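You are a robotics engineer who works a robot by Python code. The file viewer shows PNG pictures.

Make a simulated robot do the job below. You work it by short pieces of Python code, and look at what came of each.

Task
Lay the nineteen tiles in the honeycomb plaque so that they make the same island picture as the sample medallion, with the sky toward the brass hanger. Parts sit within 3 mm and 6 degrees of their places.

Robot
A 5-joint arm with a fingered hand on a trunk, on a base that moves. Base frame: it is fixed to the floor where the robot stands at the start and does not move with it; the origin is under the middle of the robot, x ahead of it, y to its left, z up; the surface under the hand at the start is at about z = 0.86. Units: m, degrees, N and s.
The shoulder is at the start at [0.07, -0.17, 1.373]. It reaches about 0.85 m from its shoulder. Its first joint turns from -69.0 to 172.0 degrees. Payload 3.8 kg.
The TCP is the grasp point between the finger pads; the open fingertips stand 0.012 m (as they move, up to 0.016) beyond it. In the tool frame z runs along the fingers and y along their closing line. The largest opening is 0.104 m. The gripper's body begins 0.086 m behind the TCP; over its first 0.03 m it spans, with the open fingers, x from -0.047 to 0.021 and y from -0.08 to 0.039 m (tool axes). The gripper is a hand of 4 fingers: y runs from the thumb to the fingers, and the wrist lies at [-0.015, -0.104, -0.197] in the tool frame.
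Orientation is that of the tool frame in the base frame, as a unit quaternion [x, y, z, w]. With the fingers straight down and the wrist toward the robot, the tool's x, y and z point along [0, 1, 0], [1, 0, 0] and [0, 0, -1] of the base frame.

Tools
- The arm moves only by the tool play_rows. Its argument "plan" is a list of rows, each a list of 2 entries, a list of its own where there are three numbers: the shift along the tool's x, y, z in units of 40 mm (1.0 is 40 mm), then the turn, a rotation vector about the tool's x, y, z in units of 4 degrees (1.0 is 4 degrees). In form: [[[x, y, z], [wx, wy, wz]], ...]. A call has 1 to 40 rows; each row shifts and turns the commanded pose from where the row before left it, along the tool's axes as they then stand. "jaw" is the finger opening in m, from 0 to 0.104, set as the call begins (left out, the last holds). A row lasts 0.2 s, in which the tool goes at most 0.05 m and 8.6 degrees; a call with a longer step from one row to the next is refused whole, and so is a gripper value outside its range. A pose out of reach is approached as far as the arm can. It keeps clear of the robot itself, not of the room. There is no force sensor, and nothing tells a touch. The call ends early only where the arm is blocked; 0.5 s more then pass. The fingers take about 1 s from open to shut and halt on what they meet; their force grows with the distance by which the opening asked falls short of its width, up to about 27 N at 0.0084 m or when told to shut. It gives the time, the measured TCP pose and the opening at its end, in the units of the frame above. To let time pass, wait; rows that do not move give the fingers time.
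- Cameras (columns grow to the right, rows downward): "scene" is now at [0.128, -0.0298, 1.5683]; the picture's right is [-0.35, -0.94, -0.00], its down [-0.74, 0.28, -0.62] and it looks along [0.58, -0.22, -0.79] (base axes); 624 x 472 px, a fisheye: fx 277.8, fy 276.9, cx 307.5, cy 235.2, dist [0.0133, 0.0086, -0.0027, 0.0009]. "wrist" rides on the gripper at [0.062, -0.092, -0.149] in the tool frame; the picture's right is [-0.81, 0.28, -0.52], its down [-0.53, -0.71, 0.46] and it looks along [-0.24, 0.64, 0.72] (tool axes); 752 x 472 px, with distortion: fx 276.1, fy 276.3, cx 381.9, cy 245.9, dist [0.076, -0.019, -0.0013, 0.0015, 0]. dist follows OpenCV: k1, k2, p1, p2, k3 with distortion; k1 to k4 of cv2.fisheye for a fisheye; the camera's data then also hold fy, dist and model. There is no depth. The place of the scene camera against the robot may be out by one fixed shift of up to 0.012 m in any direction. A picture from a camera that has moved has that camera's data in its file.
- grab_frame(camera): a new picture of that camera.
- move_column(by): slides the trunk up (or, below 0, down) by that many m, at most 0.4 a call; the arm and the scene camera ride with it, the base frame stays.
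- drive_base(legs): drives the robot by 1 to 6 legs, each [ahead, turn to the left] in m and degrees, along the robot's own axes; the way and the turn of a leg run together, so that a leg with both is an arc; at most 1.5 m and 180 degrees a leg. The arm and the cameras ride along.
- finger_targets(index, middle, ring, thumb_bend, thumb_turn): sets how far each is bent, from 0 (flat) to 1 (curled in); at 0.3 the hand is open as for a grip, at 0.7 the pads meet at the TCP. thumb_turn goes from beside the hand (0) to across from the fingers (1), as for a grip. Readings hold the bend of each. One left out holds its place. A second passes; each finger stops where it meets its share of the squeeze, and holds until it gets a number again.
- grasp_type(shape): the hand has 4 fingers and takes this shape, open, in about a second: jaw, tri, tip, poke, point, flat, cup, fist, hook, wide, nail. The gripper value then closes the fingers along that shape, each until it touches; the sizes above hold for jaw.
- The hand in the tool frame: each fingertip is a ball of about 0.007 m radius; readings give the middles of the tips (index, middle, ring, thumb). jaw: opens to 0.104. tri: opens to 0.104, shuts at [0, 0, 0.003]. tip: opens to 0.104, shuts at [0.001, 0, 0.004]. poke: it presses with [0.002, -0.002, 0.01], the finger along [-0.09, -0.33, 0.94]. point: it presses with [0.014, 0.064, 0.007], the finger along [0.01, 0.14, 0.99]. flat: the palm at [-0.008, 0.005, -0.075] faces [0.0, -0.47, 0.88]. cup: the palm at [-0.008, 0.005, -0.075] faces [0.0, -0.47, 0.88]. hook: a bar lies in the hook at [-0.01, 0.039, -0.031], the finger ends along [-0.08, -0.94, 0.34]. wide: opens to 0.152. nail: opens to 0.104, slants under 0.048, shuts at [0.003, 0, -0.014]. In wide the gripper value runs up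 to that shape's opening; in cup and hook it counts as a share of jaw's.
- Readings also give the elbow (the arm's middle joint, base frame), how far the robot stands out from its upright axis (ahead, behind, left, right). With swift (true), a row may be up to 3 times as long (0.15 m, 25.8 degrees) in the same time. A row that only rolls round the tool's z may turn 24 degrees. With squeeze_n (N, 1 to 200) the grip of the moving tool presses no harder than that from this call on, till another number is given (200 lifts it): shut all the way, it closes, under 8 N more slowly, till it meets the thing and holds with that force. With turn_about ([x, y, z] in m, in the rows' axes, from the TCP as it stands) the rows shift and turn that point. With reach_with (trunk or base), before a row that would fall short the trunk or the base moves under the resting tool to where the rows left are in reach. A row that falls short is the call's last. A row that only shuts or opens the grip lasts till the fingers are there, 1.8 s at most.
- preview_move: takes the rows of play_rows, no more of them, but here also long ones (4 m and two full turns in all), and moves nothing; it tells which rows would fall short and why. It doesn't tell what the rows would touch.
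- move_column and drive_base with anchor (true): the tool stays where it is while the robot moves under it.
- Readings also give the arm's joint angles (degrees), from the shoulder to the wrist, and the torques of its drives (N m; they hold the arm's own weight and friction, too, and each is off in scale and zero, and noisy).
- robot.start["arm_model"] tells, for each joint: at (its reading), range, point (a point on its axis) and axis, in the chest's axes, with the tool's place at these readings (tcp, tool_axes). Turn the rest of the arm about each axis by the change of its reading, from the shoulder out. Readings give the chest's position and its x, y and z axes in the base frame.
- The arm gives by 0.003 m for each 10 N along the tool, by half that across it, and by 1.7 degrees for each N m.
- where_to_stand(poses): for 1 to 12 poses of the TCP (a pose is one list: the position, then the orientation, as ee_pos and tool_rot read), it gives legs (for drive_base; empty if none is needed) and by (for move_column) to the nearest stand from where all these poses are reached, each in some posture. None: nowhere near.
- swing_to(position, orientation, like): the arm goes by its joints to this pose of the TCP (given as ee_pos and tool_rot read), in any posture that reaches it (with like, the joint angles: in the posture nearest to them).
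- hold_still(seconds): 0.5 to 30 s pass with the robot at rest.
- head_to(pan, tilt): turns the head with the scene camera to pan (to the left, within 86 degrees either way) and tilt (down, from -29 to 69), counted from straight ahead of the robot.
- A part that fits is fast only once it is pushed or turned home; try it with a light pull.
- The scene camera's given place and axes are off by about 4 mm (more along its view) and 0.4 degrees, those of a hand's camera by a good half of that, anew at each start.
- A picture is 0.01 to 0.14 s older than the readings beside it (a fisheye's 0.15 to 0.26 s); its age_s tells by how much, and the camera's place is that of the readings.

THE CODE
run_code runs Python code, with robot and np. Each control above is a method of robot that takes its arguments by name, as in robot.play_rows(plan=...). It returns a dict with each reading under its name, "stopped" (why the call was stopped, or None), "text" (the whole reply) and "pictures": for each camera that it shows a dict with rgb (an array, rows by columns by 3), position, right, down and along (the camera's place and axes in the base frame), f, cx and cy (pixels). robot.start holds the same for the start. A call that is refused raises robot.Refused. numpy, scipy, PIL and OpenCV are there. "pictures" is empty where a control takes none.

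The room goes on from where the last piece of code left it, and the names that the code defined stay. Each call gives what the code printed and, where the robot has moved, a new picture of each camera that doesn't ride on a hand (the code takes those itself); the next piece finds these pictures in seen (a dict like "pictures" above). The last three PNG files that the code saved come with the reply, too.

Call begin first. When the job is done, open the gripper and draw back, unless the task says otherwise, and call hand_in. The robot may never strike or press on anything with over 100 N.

Request:
begin()

```text
The code runs in /workdir/runs/start0.
time_s: 0.0
ee_pos: [0.4839, -0.3628, 1.0276]
tool_rot: [0.708, 0.707, 0.0, -0.001]
opening: 0.1037
shape: jaw
bend: [0.3, 0.3, 0.3, 0.3, 0.97]
fingertips: [[0.0061, 0.0578, 0.0032], [-0.0115, 0.0584, 0.0048], [-0.0284, 0.0592, -0.0008], [-0.0002, -0.0592, 0.0017]]
joint angles: [-53.0, 127.2, 0.0, 111.7, 0.0, -21.7, 127.2]
joint torques: [11.41, 5.71, 0.57, -0.79, 0.0, -0.37, 0.01]
elbow: [0.2532, -0.4393, 1.4743]
trunk travel left (down, up): [-0.825, 0.115]
robot x, y, heading: [0.0022, 0.0025, 0.1]
stands out: [0.56, 0.272, 0.309, 0.516]
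chest position: [-0.0003, -0.0003, 1.374]
chest axes: [[1.0, 0.0, -0.0001], [0.0, 1.0, 0.0003], [0.0001, -0.0003, 1.0]]
head pan, tilt: [-20.7, 51.9]
at 0 s; pictures: scene
```

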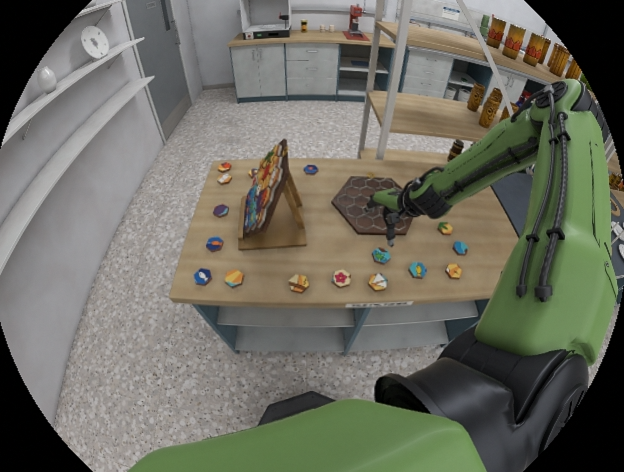

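```python
import json
print({k:(v if k!='pictures' else None) for k,v in robot.start.items()})
from PIL import Image
import cv2
r=robot.grab_frame(camera='wrist')
print(r.keys()); p=r['pictures']['wrist']; print({k:v for k,v in p.items() if k!='rgb'})
Image.fromarray(p['rgb']).resize((1504,944),Image.LANCZOS).save('w.png')
r=robot.grab_frame(camera='scene')
s=r['pictures']['scene']; print({k:v for k,v in s.items() if k!='rgb'})
Image.fromarray(s['rgb'][120:330,150:520]).resize((1480,840),Image.LANCZOS).save('s.png')
```

```text
{'stopped': None, 'text': 'time_s: 0.0\nee_pos: [0.4839, -0.3628, 1.0276]\ntool_rot: [0.708, 0.707, 0.0, -0.001]\nopening: 0.1037\nshape: jaw\nbend: [0.3, 0.3, 0.3, 0.3, 0.97]\nfingertips: [[0.0061, 0.0578, 0.0032], [-0.0115, 0.0584, 0.0048], [-0.0284, 0.0592, -0.0008], [-0.0002, -0.0592, 0.0017]]\njoint angles: [-53.0, 127.2, 0.0, 111.7, 0.0, -21.7, 127.2]\njoint torques: [11.41, 5.71, 0.57, -0.79, 0.0, -0.37, 0.01]\nelbow: [0.2532, -0.4393, 1.4743]\ntrunk travel left (down, up): [-0.825, 0.115]\nrobot x, y, heading: [0.0022, 0.0025, 0.1]\nstands out: [0.56, 0.272, 0.309, 0.516]\nchest position: [-0.0003, -0.0003, 1.374]\nchest axes: [[1.0, 0.0, -0.0001], [0.0, 1.0, 0.0003], [0.0001, -0.0003, 1.0]]\nhead pan, tilt: [-20.7, 51.9]', 'time_s': 0.0, 'ee_pos': [0.4839, -0.3628, 1.0276], 'tool_rot': [0.708, 0.707, 0.0, -0.001], 'opening': 0.1037, 'shape': 'jaw', 'bend': [0.3, 0.3, 0.3, 0.3, 0.97], 'fingertips': [[0.0061, 0.0578, 0.0032], [-0.0115, 0.0584, 0.0048], [-0.0284, 0.0592, -0.0008], [-0.0002, -0.0592, 0.0017]], 'joint angles': [-53.0, 127.2, 0.0, 111.7, 0.0, -21.7, 127.2], 'joint torques': [11.41, 5.71, 0.57, -0.79, 0.0, -0.37, 0.01], 'elbow': [0.2532, -0.4393, 1.4743], 'trunk travel left (down, up)': [-0.825, 0.115], 'robot x, y, heading': [0.0022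, 0.0025, 0.1], 'stands out': [0.56, 0.272, 0.309, 0.516], 'chest position': [-0.0003, -0.0003, 1.374], 'chest axes': [[1.0, 0.0, -0.0001], [0.0, 1.0, 0.0003], [0.0001, -0.0003, 1.0]], 'head pan, tilt': [-20.7, 51.9], 'pictures': None, 'arm_model': {'at': [-53.0, 127.18, 0.0, 111.72, 0.0, -21.72, 127.18], 'range': [[-66.0, 170.0], [-23.0, 147.0], [0.0, 0.0], [2.0, 144.0], [0.0, 0.0], [-115.0, 115.0], [-172.0, 172.0]], 'point': [[0.0699, -0.1001, 0.0001], [0.0699, -0.1692, 0.0001], [0.1191, -0.2504, 0.0372], [0.2516, -0.4397, 0.1], [0.306, -0.4349, 0.0217], [0.3794, -0.3781, -0.1472], [0.4125, -0.3782, -0.1911]], 'axis': [[0.0, -1.0, 0.0003], [-0.6019, 0.0002, 0.7986], [0.0, 0.0, 0.0], [0.6363, 0.6044, 0.4794], [0.0, 0.0, 0.0], [0.6363, 0.6044, 0.4794], [0.6019, -0.0002, -0.7986]], 'slides': [False, False, False, False, False, False, False], 'tcp': [0.4839, -0.3632, -0.3445], 'tool_axes': [[0.0, 1.0, -0.0003], [1.0, 0.0, 0.0001], [0.0001, -0.0003, -1.0]]}}
dict_keys(['stopped', 'text', 'taken', 'pictures'])
{'position': array([ 0.3935, -0.3045,  1.1757]), 'right': array([ 0.2762, -0.8097,  0.5178]), 'down': array([-0.7134, -0.5337, -0.4542]), 'along': array([ 0.6441, -0.2439, -0.725 ]), 'f': 276.1, 'cx': 381.9, 'cy': 245.9, 'fy': 276.3, 'dist': array([ 0.076 , -0.019 , -0.0013,  0.0015,  0.    ]), 'model': 'radial', 'age_s': 0.019}
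{'position': array([ 0.128 , -0.0298,  1.5683]), 'right': array([-3.537e-01, -9.353e-01, -2.000e-04]), 'down': array([-0.7363,  0.2786, -0.6166]), 'along': array([ 0.5768, -0.2179, -0.7873]), 'f': 277.8, 'cx': 307.5, 'cy': 235.2, 'fy': 276.9, 'dist': array([ 0.0133,  0.0086, -0.0027,  0.0009]), 'model': 'fisheye', 'age_s': 0.166}
at 0 s; pictures: w.png, s.png
```

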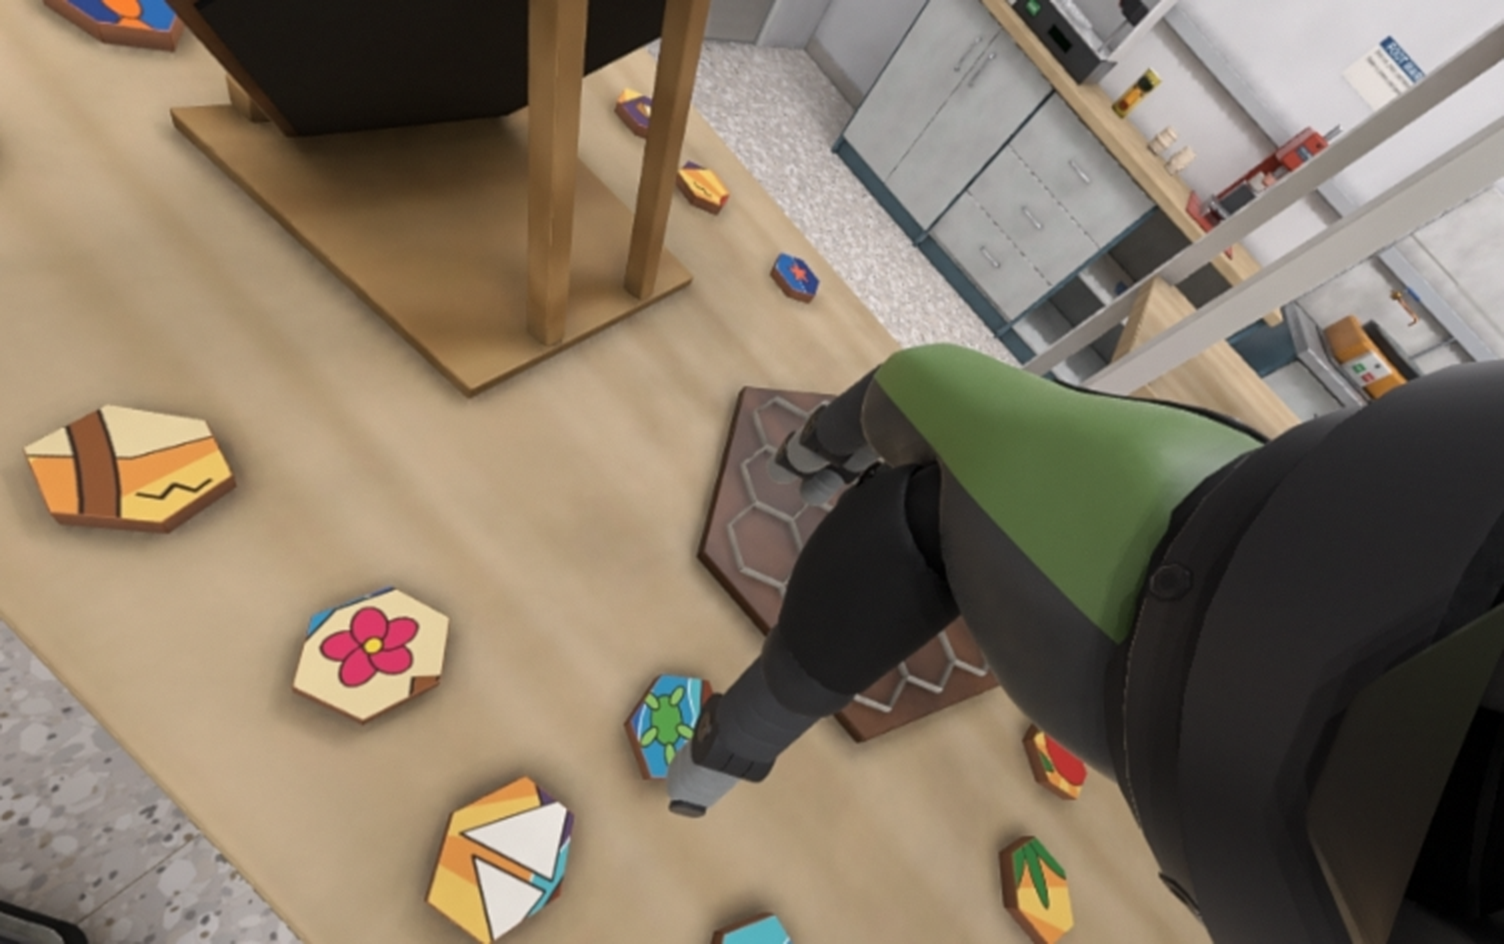

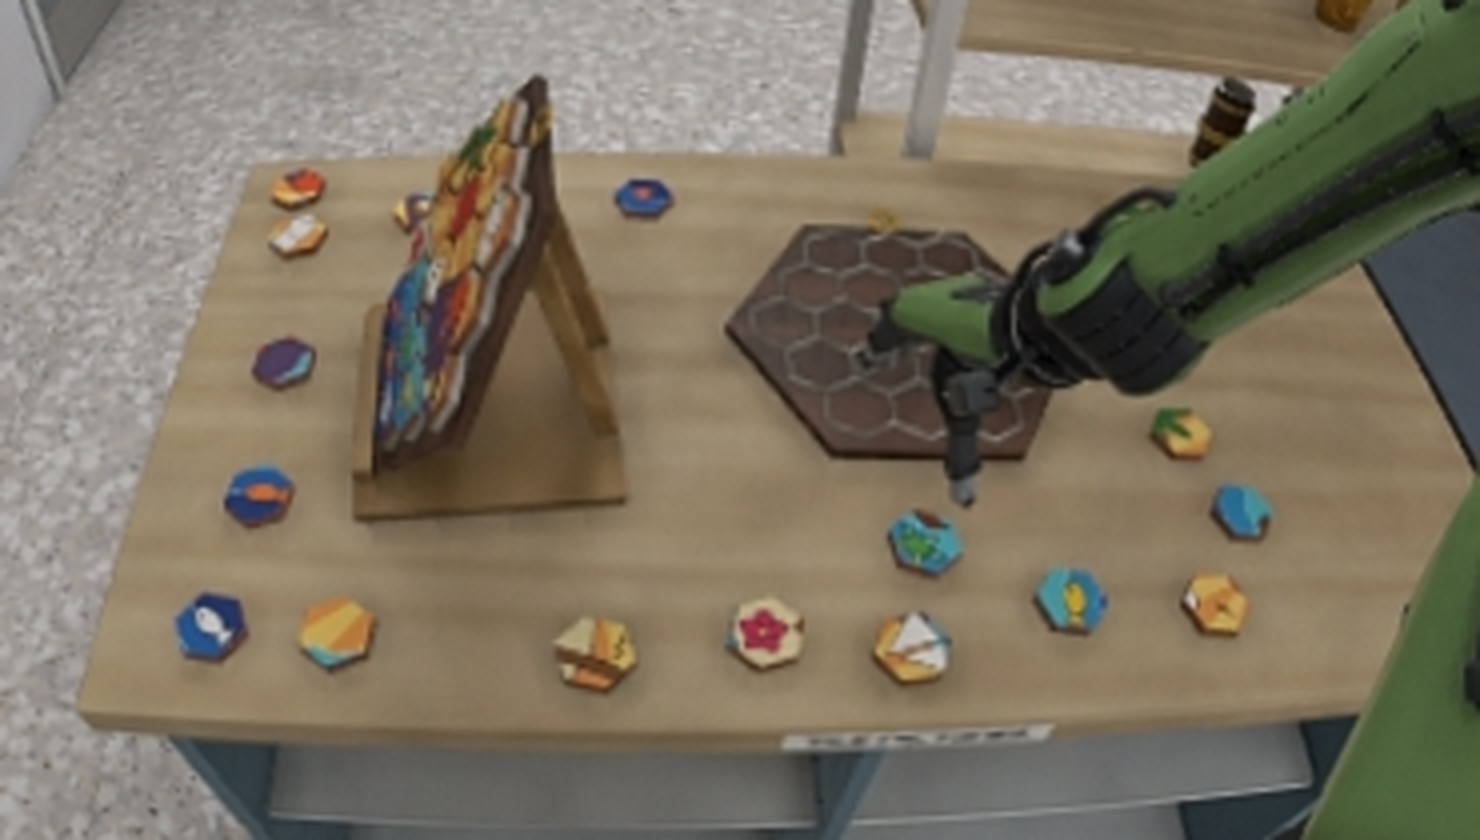

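```python
import time
src = r'''
import numpy as np, cv2, pickle
from PIL import Image, ImageDraw
from scipy.spatial.transform import Rotation as Rot
def camR(p): 
    return np.array([p['right'],p['down'],p['along']],float)
def Kof(p): return np.array([[p['f'],0,p['cx']],[0,p.get('fy',p['f']),p['cy']],[0,0,1.]])
def proj(p,P):
    P=np.asarray(P,float); sh=P.shape[:-1]
    X=(P.reshape(-1,3)-np.array(p['position']))@camR(p).T
    d=p['dist']
    if p['model']=='fisheye':
        r=np.hypot(X[:,0],X[:,1])+1e-12; th=np.arctan2(r,X[:,2])
        td=th*(1+d[0]*th**2+d[1]*th**4+d[2]*th**6+d[3]*th**8)
        x=td*X[:,0]/r; y=td*X[:,1]/r
    else:
        z=np.where(X[:,2]>1e-3,X[:,2],1e-3)
        a=X[:,0]/z; b=X[:,1]/z; r2=a*a+b*b
        bad=(r2>3.6)|(X[:,2]<=1e-3)
        k=1+d[0]*r2+d[1]*r2**2+d[4]*r2**3
        x=a*k+2*d[2]*a*b+d[3]*(r2+2*a*a); y=b*k+d[2]*(r2+2*b*b)+2*d[3]*a*b
        x=np.where(bad,-50,x); y=np.where(bad,-50,y)
    return np.stack([p['f']*x+p['cx'],p.get('fy',p['f'])*y+p['cy']],-1).reshape(sh+(2,))
def ray(p,uv):
    uv=np.asarray(uv,float); sh=uv.shape[:-1]; u=uv.reshape(-1,1,2)
    if p['model']=='fisheye':
        x=(u[:,0,0]-p['cx'])/p['f']; y=(u[:,0,1]-p['cy'])/p['fy']; td=np.hypot(x,y)+1e-12; th=td.copy(); d=p['dist']
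        for i in range(20): th=td/(1+d[0]*th**2+d[1]*th**4+d[2]*th**6+d[3]*th**8)
        v=np.stack([np.sin(th)*x/td,np.sin(th)*y/td,np.cos(th)],-1)
    else:
        n=cv2.undistortPointsIter(u,Kof(p),np.array(p['dist'],float),None,None,(3,50,1e-9))[:,0] if hasattr(cv2,'undistortPointsIter') else cv2.undistortPoints(u,Kof(p),np.array(p['dist'],float),criteria=(3,50,1e-9))[:,0]
        v=np.c_[n,np.ones(len(n))]; v/=np.linalg.norm(v,axis=1)[:,None]
    return (v@camR(p)).reshape(sh+(3,))
def hit(p,uv,z):
    v=ray(p,uv); o=np.array(p['position']); t=(z-o[2])/v[...,2]
    return o+v*t[...,None]
def plane_view(p,origin,ex,ey,w,h,res,interp=cv2.INTER_CUBIC):
    # picture of a plane; centre of picture at origin; ex to the right; ey down
    j,i=np.meshgrid(np.arange(w)-(w-1)/2,np.arange(h)-(h-1)/2)
    P=np.array(origin)+res*(j[...,None]*np.array(ex)+i[...,None]*np.array(ey))
    uv=proj(p,P).astype(np.float32)
    return cv2.remap(np.ascontiguousarray(p['rgb']),uv[...,0],uv[...,1],interp)
def top(p,c,z,w,h,res):
    # up = +x , right = -y
    return plane_view(p,[c[0],c[1],z],[0,-1,0],[-1,0,0],w,h,res)
def grid(im,c,res,step=0.05):
    im=Image.fromarray(im); d=ImageDraw.Draw(im); w,h=im.size
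    for k in range(-60,60):
        v=k*step
        px=(w-1)/2-(v-c[1])/res
        if 0<=px<w: d.line([px,0,px,8],fill=(255,0,0)); d.text((px+2,8),'%.2f'%v,fill=(255,255,0))
        py=(h-1)/2-(v-c[0])/res
        if 0<=py<h: d.line([0,py,8,py],fill=(255,0,0)); d.text((10,py-5),'%.2f'%v,fill=(255,255,0))
    return im
def save(a,name,s=1):
    im=Image.fromarray(a) if isinstance(a,np.ndarray) else a
    if s!=1: im=im.resize((int(im.size[0]*s),int(im.size[1]*s)),Image.LANCZOS)
    im.save(name)
'''
open('h1.py','w').write(src); exec(src)
S0=s; W0=p
save(grid(top(S0,(0.55,-0.2),0.868,1400,900,0.001),(0.55,-0.2),0.001),'a.png')
save(grid(top(W0,(0.55,-0.2),0.868,1400,900,0.001),(0.55,-0.2),0.001),'b.png')
```

```text
at 0 s; pictures: a.png, b.png
```

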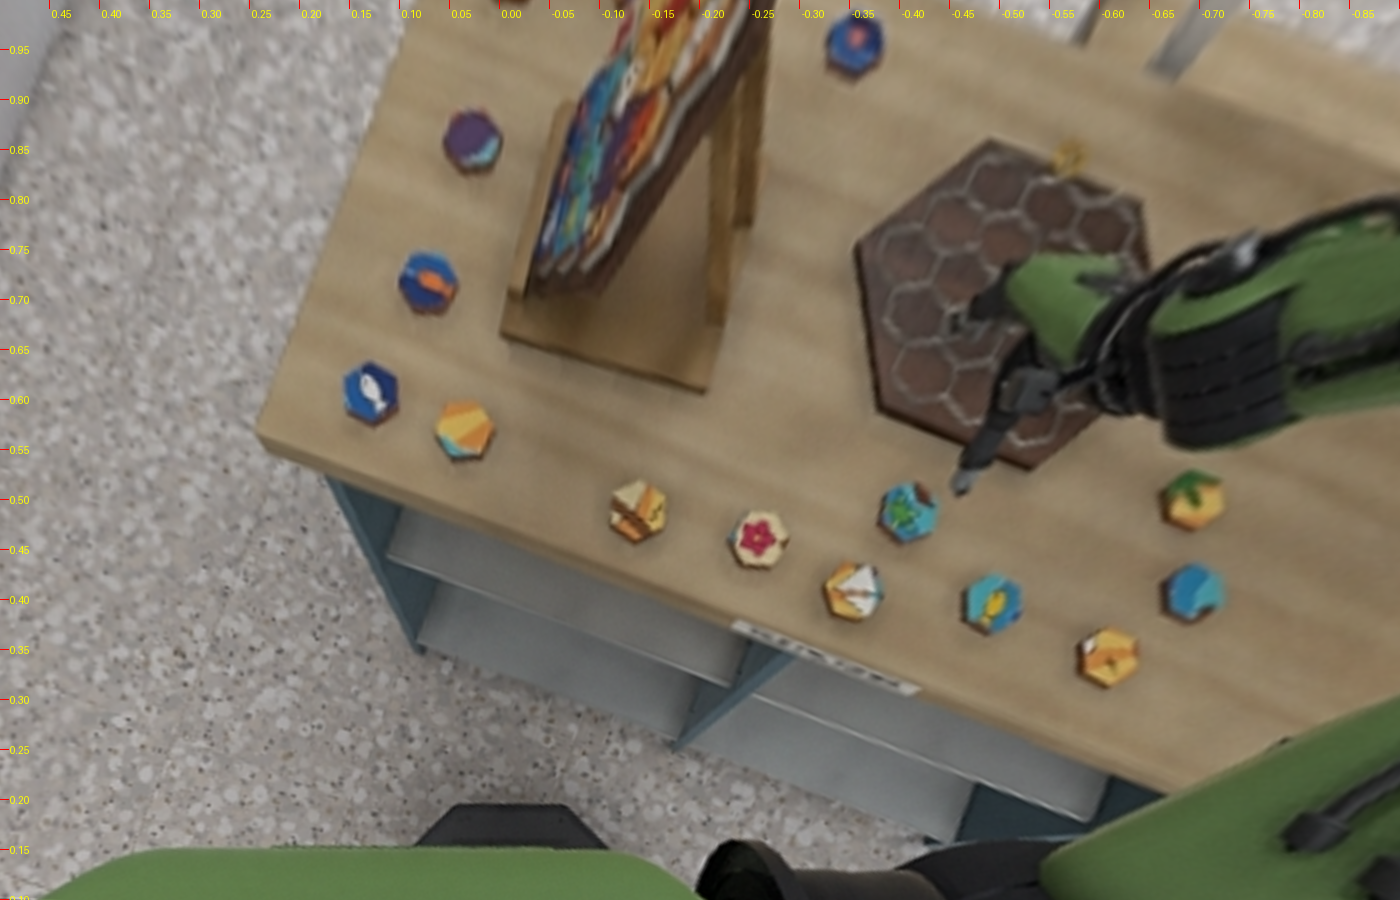

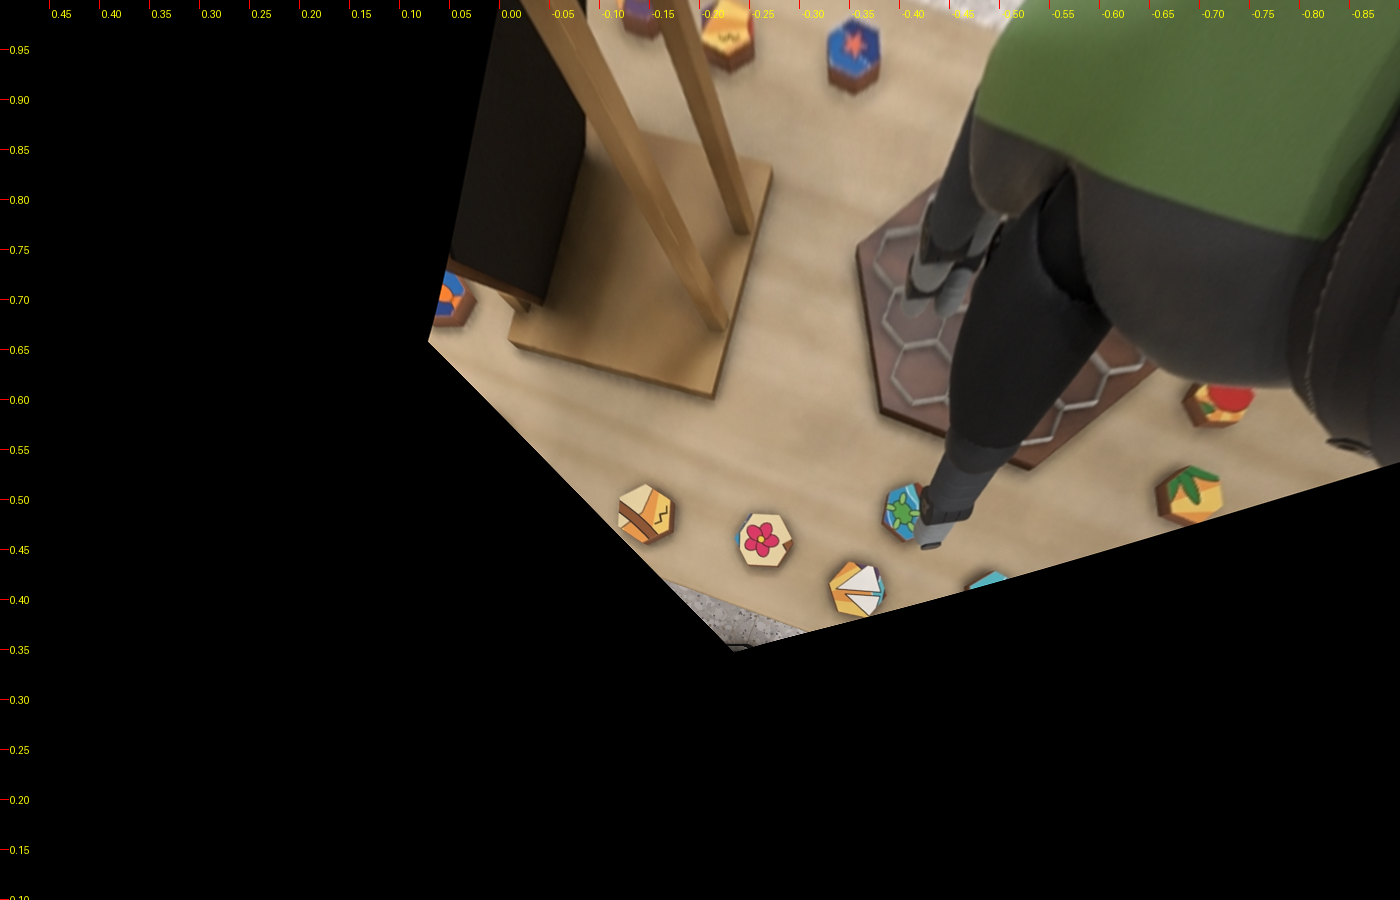

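```python
src2 = r'''
from scipy.optimize import least_squares
AM=robot.start['arm_model']
IDX=[0,1,3,5,6]
Q0=np.array(AM['at'])[IDX]; QR=np.array(AM['range'])[IDX]
PT=np.array(AM['point'])[IDX]; AX=np.array(AM['axis'])[IDX]; AX/=np.linalg.norm(AX,axis=1)[:,None]
TCP0=np.array(AM['tcp']); TR0=Rot.from_matrix(np.array(AM['tool_axes']).T).as_matrix()
def rod(a,t):
    K=np.array([[0,-a[2],a[1]],[a[2],0,-a[0]],[-a[1],a[0],0]])
    return np.eye(3)+np.sin(t)*K+(1-np.cos(t))*K@K
def fk(q,pts=False):
    R=np.eye(3); t=np.zeros(3); P=[]
    for i in range(5):
        P.append(R@PT[i]+t)
        Ri=rod(AX[i],np.radians(q[i]-Q0[i]))
        t=R@(PT[i]-Ri@PT[i])+t; R=R@Ri
    if pts: return R@TCP0+t,R@TR0,np.array(P)
    return R@TCP0+t,R@TR0
def Rz(d): return rod(np.array([0,0,1.]),np.radians(d))
RDOWN=np.array([[0,1,0],[1,0,0],[0,0,-1.]])
def Rdown(yaw,ty=0,tx=0): return Rz(yaw)@RDOWN@rod(np.array([0,1.,0]),np.radians(ty))@rod(np.array([1.,0,0]),np.radians(tx))
HMAX=1.374+0.115
def ik(p,R,x0=None,hmin=0.9):
    # p,R in robot frame (z from the floor); unknown q and chest height
    def f(x):
        pp,RR=fk(x[:5]); pp=pp+[0,0,x[5]/100]
        return np.r_[(pp-p)*100,Rot.from_matrix(RR@R.T).as_rotvec()*30]
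    if x0 is None: x0=np.r_[Q0,137.4]
    lo=np.r_[QR[:,0],hmin*100]; hi=np.r_[QR[:,1],HMAX*100]
    s=least_squares(f,np.clip(x0,lo+1e-3,hi-1e-3),bounds=(lo,hi),max_nfev=60)
    return s.x,np.linalg.norm(s.fun)
'''
open('h2.py','w').write(src2); exec(src2)
np.set_printoptions(precision=4,suppress=True,linewidth=200)
t=time.time()
rng=np.random.default_rng(0)
for P in [(0.48,-0.36),(0.5,-0.15),(0.6,-0.3),(0.5,0.05)]:
    print(P)
    for yaw in range(-120,181,20):
        sols=[]
        for k in range(8):
            x0=np.r_[rng.uniform(QR[:,0],QR[:,1]),rng.uniform(110,148)]
            x,e=ik(np.r_[P,0.87],Rdown(yaw),x0)
            if e<0.05 and not any(np.abs(x-y).max()<2 for y in sols): sols.append(x)
        print('  ',yaw,[list(np.round(x).astype(int).tolist()) for x in sols])
print(time.time()-t)
```

```text
(0.48, -0.36)
   -120 []
   -100 []
   -80 []
   -60 []
   -40 [[1, 26, 101, -75, 46, 134]]
   -20 []
   0 [[-53, 127, 113, -23, 127, 122]]
   20 [[-47, 121, 108, -4, 106, 119]]
   40 [[-45, 122, 101, 17, 91, 117]]
   60 [[-43, 126, 93, 37, 79, 113]]
   80 [[-41, 132, 84, 58, 68, 107]]
   100 []
   120 [[-52, 144, 69, 85, 36, 106], [-41, 147, 61, 101, 43, 92]]
   140 []
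   160 []
   180 [[53, 16, 12, -102, 164, 138]]
(0.5, -0.15)
   -120 []
   -100 []
   -80 []
   -60 []
   -40 []
   -20 []
   0 []
   20 []
   40 []
   60 []
   80 []
   100 []
   120 []
   140 []
   160 []
   180 []
(0.6, -0.3)
   -120 []
   -100 []
   -80 []
   -60 []
   -40 []
   -20 [[23, 12, 57, -45, 19, 144]]
   0 []
   20 []
   40 []
   60 []
   80 []
   100 []
   120 []
   140 []
   160 []
   180 []
(0.5, 0.05)
   -120 []
   -100 []
   -80 []
   -60 []
   -40 []
   -20 []
   0 []
   20 []
   40 []
   60 []
   80 []
   100 []
   120 []
   140 []
   160 []
   180 []
27.3087158203125
at 0 s; pictures: none, as the robot has not moved
```

```python
try:
    import matplotlib; print('mpl')
except Exception as e: print(e)
src3=r'''
def rodv(a,t):
    K=np.array([[0,-a[2],a[1]],[a[2],0,-a[0]],[-a[1],a[0],0]])
    t=np.asarray(t)[...,None,None]
    return np.eye(3)+np.sin(t)*K+(1-np.cos(t))*(K@K)
def fkv(q):
    n=len(q); R=np.tile(np.eye(3),(n,1,1)); t=np.zeros((n,3)); P=[]
    for i in range(5):
        P.append(R@PT[i]+t)
        Ri=rodv(AX[i],np.radians(q[:,i]-Q0[i]))
        t=np.einsum('nij,nj->ni',R,PT[i]-Ri@PT[i])+t; R=R@Ri
    return R@TCP0+t,R@TR0,np.stack(P,1)
A_T=TR0.T@AX[4]
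def wrap(a): return (np.asarray(a)+180)%360-180
def family(R,dq=1.0,dq4=2.0):
    # all joint sets giving tool orientation R (robot frame)
    a=R@A_T; out=[]
    # n.a=0 : param by q1 (solve q2) and by q2 (solve q1)
    q1=np.arange(QR[0,0],QR[0,1],dq); R1=rodv(AX[0],np.radians(q1-Q0[0])); b=np.einsum('nji,j->ni',R1,a)
    e1=AX[2]; e2=np.cross(AX[1],AX[2])
    t=np.degrees(np.arctan2(-(b@e1),b@e2))
    L=[np.c_[q1,wrap(t+k+Q0[1]-60)+60] for k in (0,180)]
    q2=np.arange(QR[1,0],QR[1,1],dq); n=rodv(AX[1],np.radians(q2-Q0[1]))@AX[2]
    k=AX[0]; c0=(n@k)*(k@a); A=n@a-c0; B=np.cross(k,n)@a; r=np.hypot(A,B); ok=np.abs(c0)<r
    for s in (1,-1):
        t=np.degrees(np.arctan2(B,A)+s*np.arccos(np.clip(-c0/r,-1,1)))
        L.append(np.c_[wrap(t+Q0[0]-50)+50,q2][ok])
    L=np.concatenate(L); L=L[(L[:,0]>QR[0,0])&(L[:,0]<QR[0,1])&(L[:,1]>QR[1,0])&(L[:,1]<QR[1,1])]
    R12=rodv(AX[0],np.radians(L[:,0]-Q0[0]))@rodv(AX[1],np.radians(L[:,1]-Q0[1]))
    b=np.einsum('nji,j->ni',R12,a)
    s46=np.degrees(np.arctan2(b@np.cross(AX[2],AX[4]),b@AX[4]))
    R4=R12@rodv(AX[2],np.radians(s46))
    M=np.einsum('nji,jk->nik',R4,R@TR0.T)
    q7=wrap(np.degrees(Rot.from_matrix(M).as_rotvec()@AX[4])+Q0[4])
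    q4=np.arange(QR[2,0]+1,QR[2,1],dq4)
    Q=np.zeros((len(L),len(q4),5)); Q[...,0]=L[:,0,None]; Q[...,1]=L[:,1,None]; Q[...,2]=q4
    Q[...,3]=wrap(s46[:,None]-(q4-Q0[2])+Q0[3]); Q[...,4]=q7[:,None]
    Q=Q.reshape(-1,5); Q=Q[(np.abs(Q[:,3])<115)&(np.abs(Q[:,4])<172)]
    return Q
'''
open('h3.py','w').write(src3); exec(src3)
print(A_T, PT, np.linalg.norm(np.diff(PT,axis=0),axis=1))
def regionplot(R,label):
    im=np.full((260,300,3),255,np.uint8)
    Q=family(R,0.5,1)
    p,RR,P=fkv(Q); h=0.87-p[:,2]
    ok=(h<HMAX)&(h>0.9)&(P[:,2,2]+h>1.0)
    for g in np.arange(-1,1.1,0.2):
        cv2.line(im,(int(100-g*200),0),(int(100-g*200),260),(220,220,220)); cv2.line(im,(0,int(190-g*200)),(300,int(190-g*200)),(220,220,220))
    for pp,hh,q in zip(p[ok],h[ok],Q[ok]):
        u=int(100-pp[1]*200); v=int(190-pp[0]*200)
        f=(hh-0.9)/0.6
        if 0<=u<300 and 0<=v<260: im[v:v+2,u:u+2]=(int(255*f),180 if q[1]<90 else 0,int(255*(1-f)))
    cv2.circle(im,(100,190),54,(0,0,0)); cv2.putText(im,label,(3,15),0,0.5,(0,0,0))
    return im
ims=[regionplot(Rdown(y),str(y)) for y in [-150,-120,-90,-75,-60,-45,-30,-15,-5,0,5,15,30,45,60,75,90,105,120,150]]
save(np.vstack([np.hstack(ims[i*5:i*5+5]) for i in range(4)]),'a.png')
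```

```text
No module named 'matplotlib'
[0.     0.6018 0.7986] [[ 0.0699 -0.1001  0.0001]
 [ 0.0699 -0.1692  0.0001]
 [ 0.2516 -0.4397  0.1   ]
 [ 0.3794 -0.3781 -0.1472]
 [ 0.4125 -0.3782 -0.1911]] [0.0691 0.3408 0.285  0.055 ]
at 0 s; pictures: a.png
```

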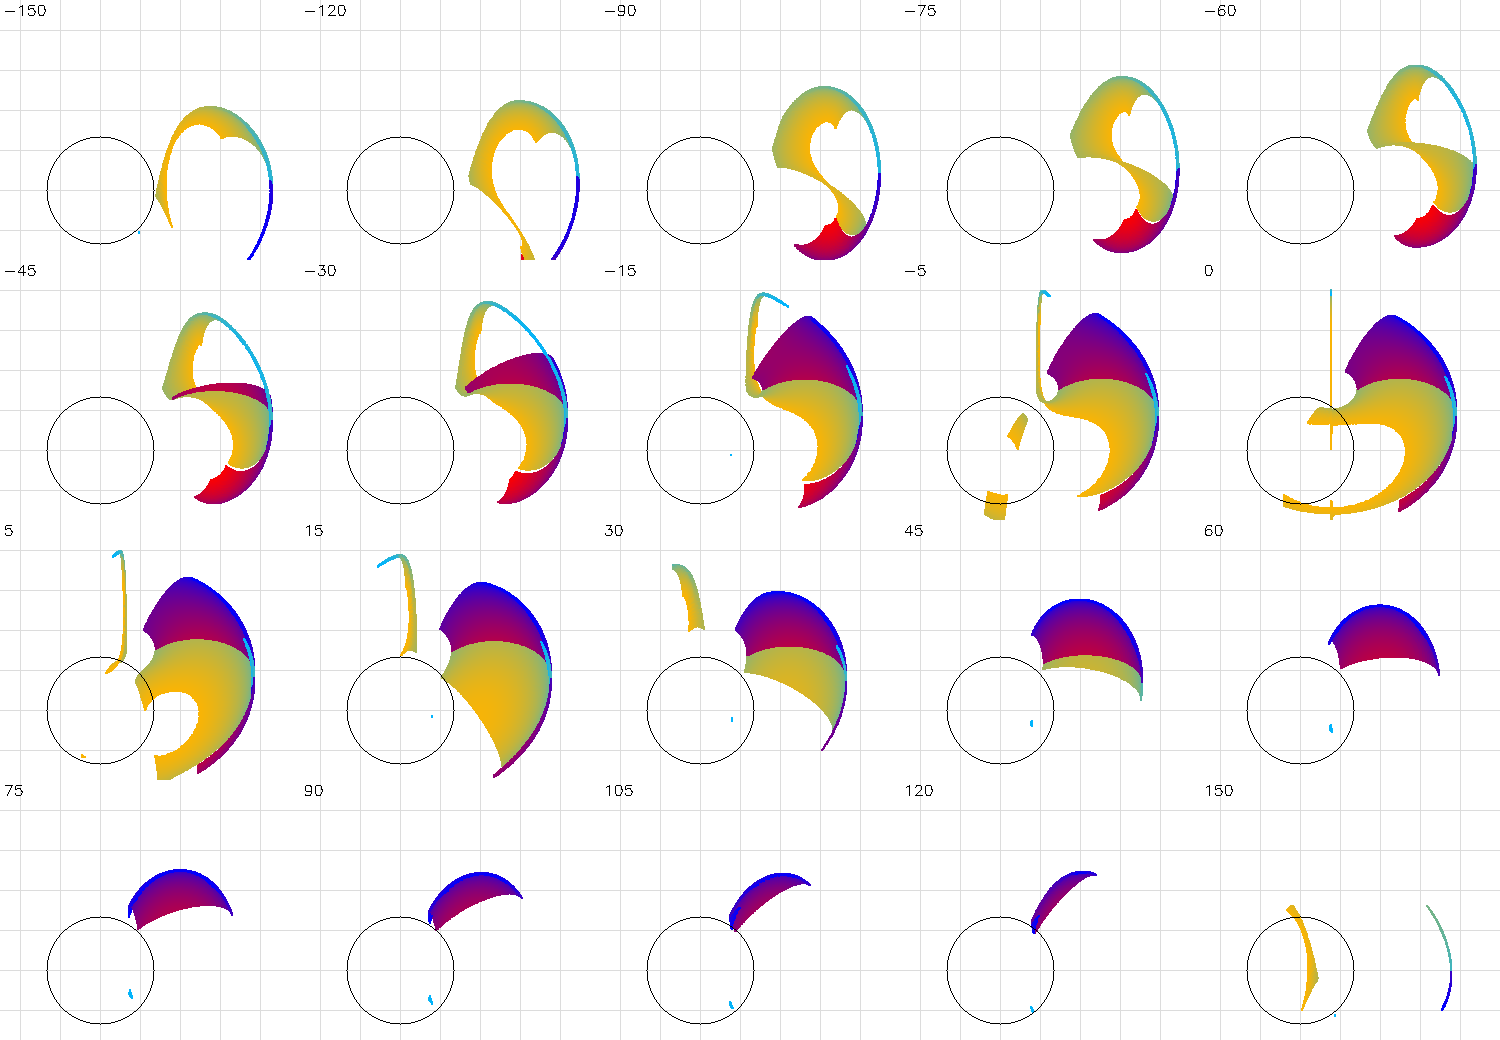

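```python
def grab(c): return robot.grab_frame(camera=c)['pictures'][c]
V={}
for name,(pan,tilt) in {'l':(45,40),'f':(0,35),'r':(-70,45),'d':(10,69)}.items():
    r=robot.head_to(pan=pan,tilt=tilt); robot.hold_still(seconds=0.5); V[name]=grab('scene')
print(r['text'])
save(np.vstack([np.hstack([V['l']['rgb'],V['f']['rgb']]),np.hstack([V['r']['rgb'],V['d']['rgb']])]),'a.png',1.3)
save(grid(top(V['f'],(1.0,0),0.0,1000,900,0.004),(1.0,0),0.004,0.2),'b.png')
save(grid(top(V['f'],(0.8,-0.3),0.86,1200,900,0.0015),(0.8,-0.3),0.0015,0.1),'c.png')
```

```text
time_s: 8.6
ee_pos: [0.4838, -0.3628, 1.0276]
tool_rot: [0.708, 0.707, 0.0, -0.001]
opening: 0.1037
shape: jaw
bend: [0.3, 0.3, 0.3, 0.3, 0.97]
fingertips: [[0.0061, 0.0578, 0.0032], [-0.0115, 0.0584, 0.0048], [-0.0284, 0.0592, -0.0008], [-0.0002, -0.0592, 0.0017]]
joint angles: [-53.0, 127.2, 0.0, 111.7, 0.0, -21.7, 127.2]
joint torques: [11.22, 5.85, 0.52, -0.73, 0.0, -0.39, -0.01]
elbow: [0.2532, -0.4393, 1.4743]
trunk travel left (down, up): [-0.825, 0.115]
robot x, y, heading: [0.0022, 0.0025, 0.1]
stands out: [0.56, 0.272, 0.309, 0.516]
chest position: [-0.0003, -0.0004, 1.374]
chest axes: [[1.0, 0.0, 0.0], [0.0, 1.0, 0.0003], [0.0, -0.0003, 1.0]]
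head pan, tilt: [9.9, 68.8]
at 9 s; pictures: scene, a.png, b.png, c.png
```

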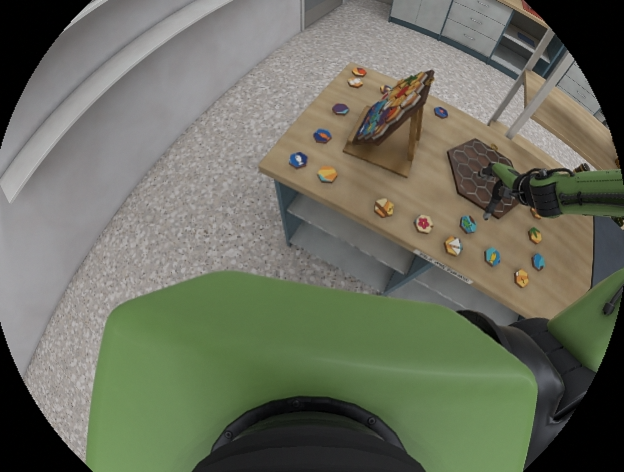

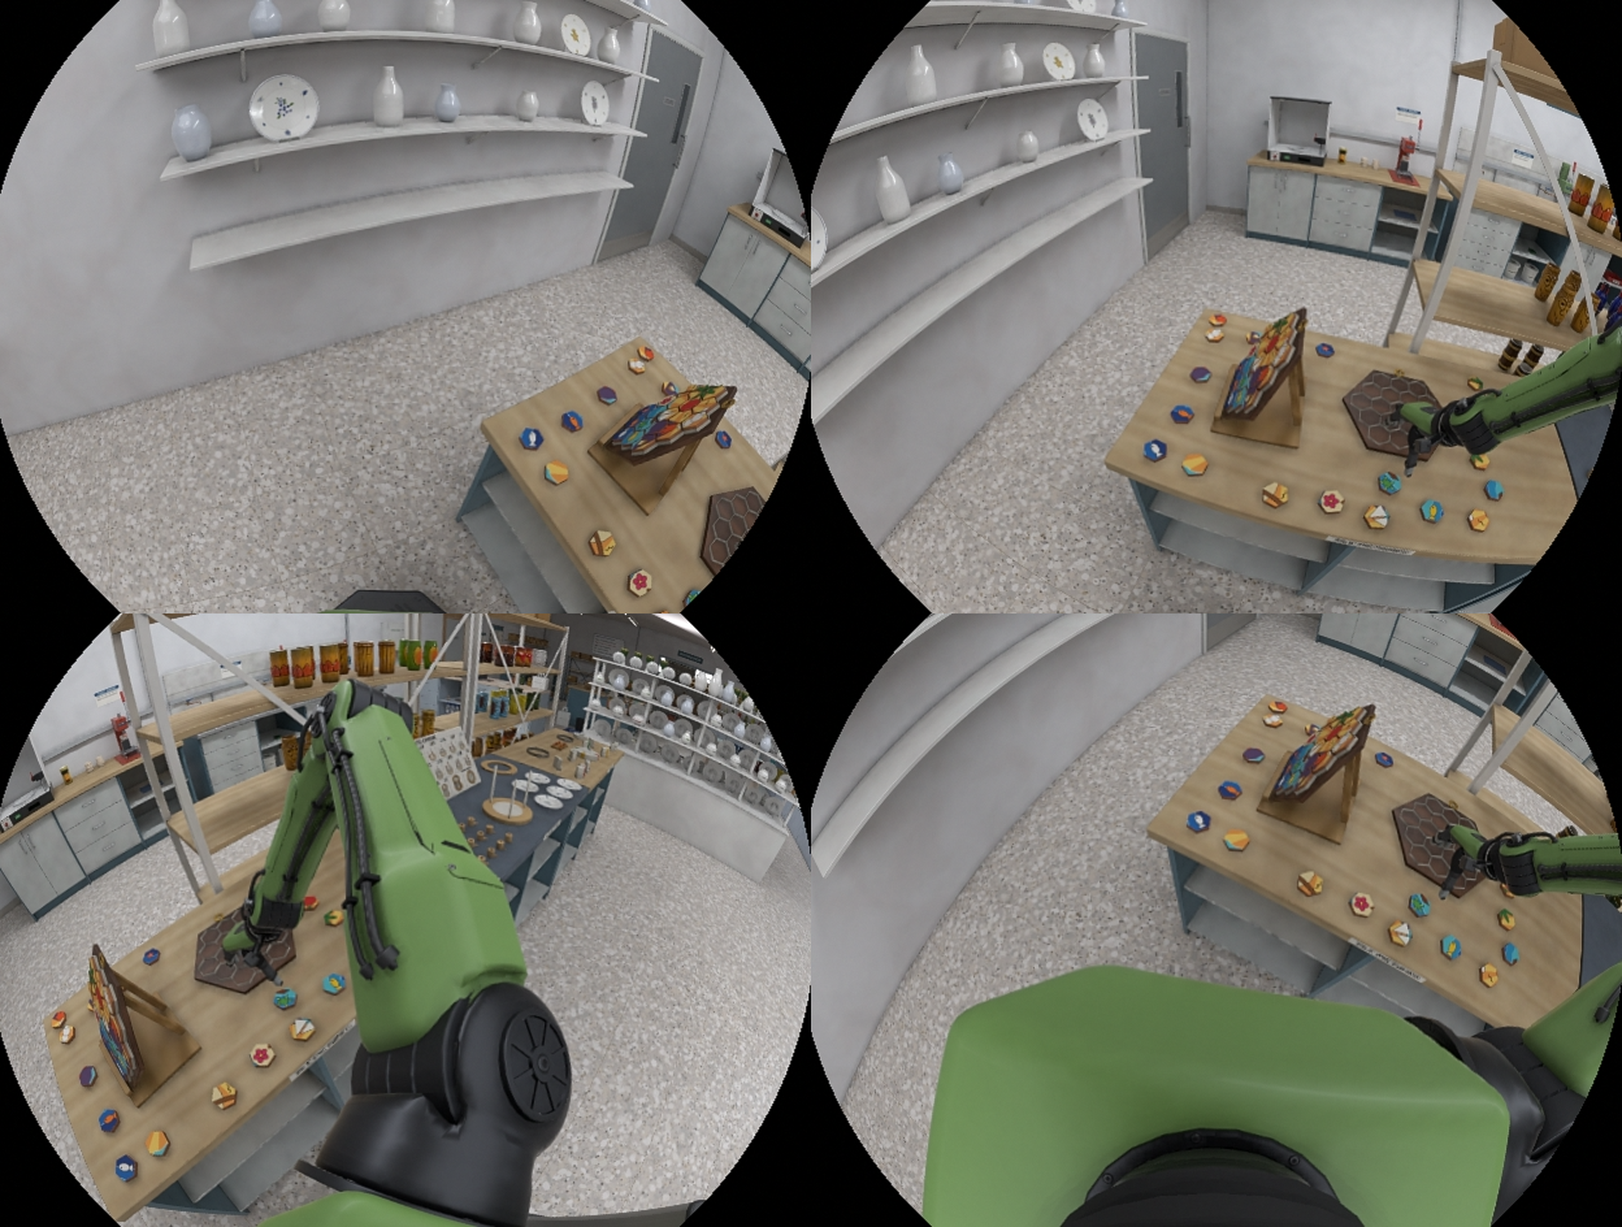

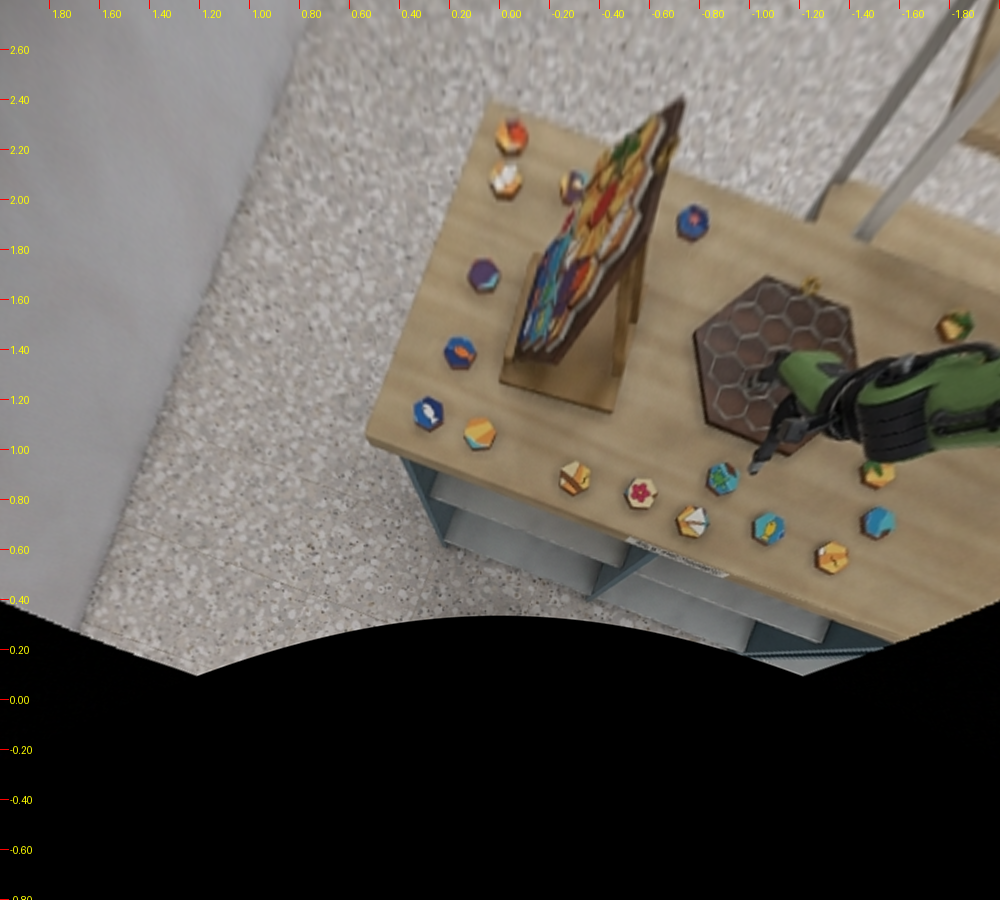

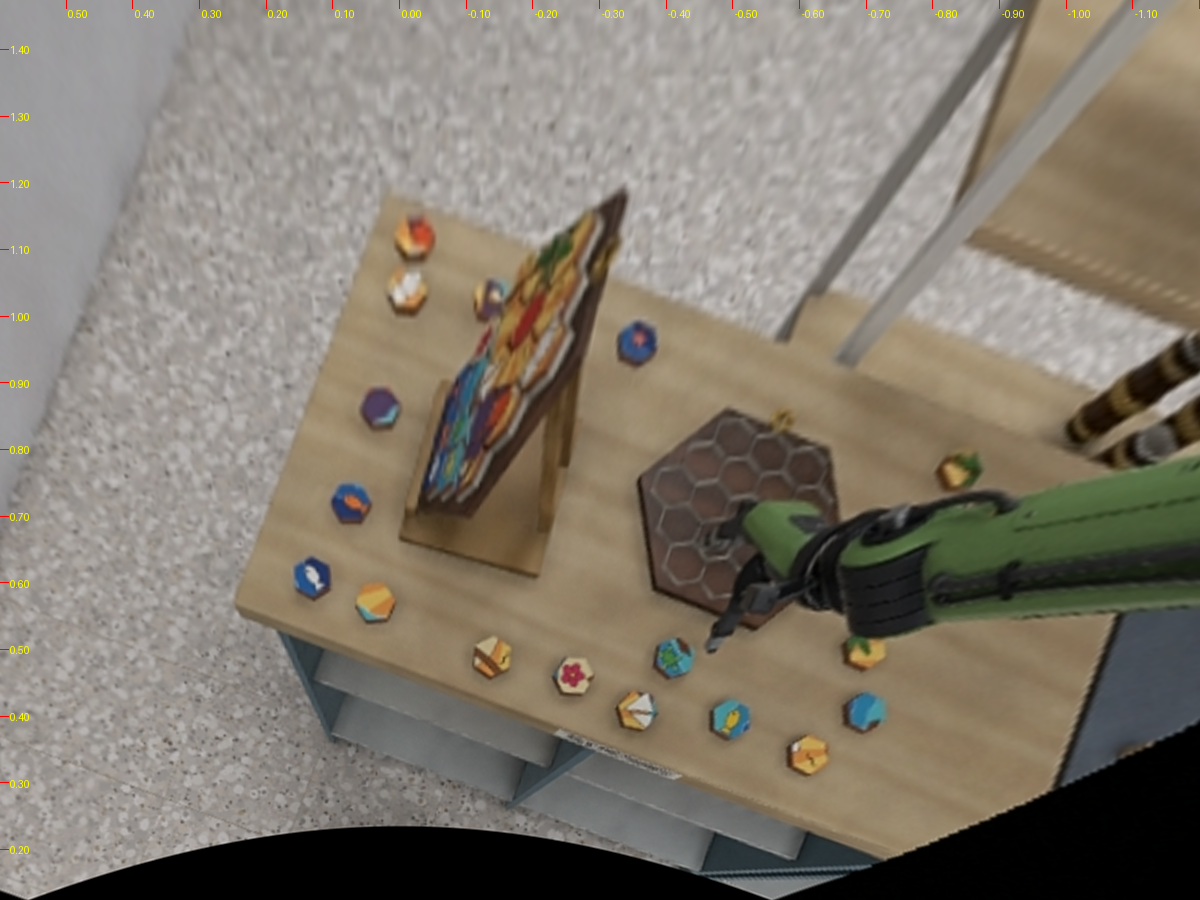

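```python
for plan in ([[[0,0,-5],[0,0,0]]], [[[0,0,0],[0,0,-10]]], [[[0,2,0],[0,0,0]]], [[[-3,0,0],[0,0,0]]], [[[0,0,3],[0,0,0]]],[[[0,0,0],[0,0,-22]]],[[[0,0,0],[0,5,0]]]):
    try:
        r=robot.preview_move(plan=plan); print(plan, r['text'],'\n')
    except Exception as e: print(plan,e)
print(r.keys())
for P,y in [((0.955,-0.355,0.87),-20),((0.77,-0.84,0.87),-20),((0.49,-0.41,0.87),40)]:
    r=robot.where_to_stand(poses=[list(P)+Rot.from_matrix(Rdown(y)).as_quat().tolist()]); print(r)
```

```text
[[[0, 0, -5], [0, 0, 0]]] would fall short: row 1 (row 1: the arm can't take that pose from this posture; short by 0.2 m and 0.0 degrees; no clear posture reaches the last pose from here; with reach_with the robot looks for a place from which the rows are in reach)
fingertips at the last pose, as now bent (base frame): [[0.542, -0.357, 1.225], [0.543, -0.374, 1.224], [0.543, -0.391, 1.228], [0.425, -0.363, 1.226]] 

[[[0, 0, 0], [0, 0, -10]]] would fall short: row 1 (row 1: the arm can't take that pose from this posture; short by 0.001 m and 39.0 degrees; the last pose is in reach with the trunk moved by -0.05 m; with reach_with the robot looks for a place from which the rows are in reach)
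fingertips at the last pose, as now bent (base frame): [[0.524, -0.322, 1.025], [0.536, -0.334, 1.024], [0.547, -0.347, 1.028], [0.439, -0.401, 1.026]] 

[[[0, 2, 0], [0, 0, 0]]] would fall short: row 1 (row 1: the arm can't take that pose from this posture; short by 0.076 m and 0.0 degrees; the last pose is in reach with the trunk moved by -0.05 m; with reach_with the robot looks for a place from which the rows are in reach)
fingertips at the last pose, as now bent (base frame): [[0.622, -0.357, 1.025], [0.623, -0.374, 1.024], [0.623, -0.391, 1.028], [0.505, -0.363, 1.026]] 

[[[-3, 0, 0], [0, 0, 0]]] would fall short: row 1 (row 1: the arm can't take that pose from this posture; short by 0.11 m and 0.0 degrees; no clear posture reaches the last pose from here; it does with the tool turned by [11.0, 11.0, 0.0] degrees about the base axes; with reach_with the robot looks for a place from which the rows are in reach)
fingertips at the last pose, as now bent (base frame): [[0.542, -0.477, 1.025], [0.543, -0.494, 1.024], [0.543, -0.511, 1.028], [0.425, -0.483, 1.026]] 

[[[0, 0, 3], [0, 0, 0]]] would fall short: row 1 (row 1: the arm can't take that pose from this posture; short by 0.118 m and 0.0 degrees; no clear posture reaches the last pose from here; with reach_with the robot looks for a place from which the rows are in reach)
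fingertips at the last pose, as now bent (base frame): [[0.542, -0.357, 0.905], [0.543, -0.374, 0.904], [0.543, -0.391, 0.908], [0.425, -0.363, 0.906]] 

[[[0, 0, 0], [0, 0, -22]]] would fall short: row 1 (row 1: the arm can't take that pose from this posture; short by 0.001 m and 87.0 degrees; the last pose is in reach with the trunk moved by -0.2 m; with reach_with the robot looks for a place from which the rows are in reach)
fingertips at the last pose, as now bent (base frame): [[0.48, -0.305, 1.025], [0.497, -0.305, 1.024], [0.514, -0.305, 1.028], [0.482, -0.422, 1.026]] 

[[[0, 0, 0], [0, 5, 0]]] would fall short: row 1 (row 1: the arm can't take that pose from this posture; short by 0.001 m and 18.0 degrees; no clear posture reaches the last pose from here; with reach_with the robot looks for a place from which the rows are in reach)
fingertips at the last pose, as now bent (base frame): [[0.542, -0.357, 1.028], [0.543, -0.372, 1.021], [0.543, -0.39, 1.019], [0.425, -0.363, 1.027]] 

dict_keys(['stopped', 'text', 'would fall short', 'fingertips at the last pose, as now bent (base frame)', 'pictures'])
{'stopped': None, 'text': 'legs: None\nby: None', 'legs': None, 'by': None, 'pictures': {}}
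{'stopped': None, 'text': 'legs: None\nby: None', 'legs': None, 'by': None, 'pictures': {}}
{'stopped': None, 'text': 'legs: [[0.075, 0.0], [0.0, -15.0]]\nby: -0.4', 'legs': [[0.075, 0.0], [0.0, -15.0]], 'by': -0.4, 'pictures': {}}
at 9 s; pictures: scene
```

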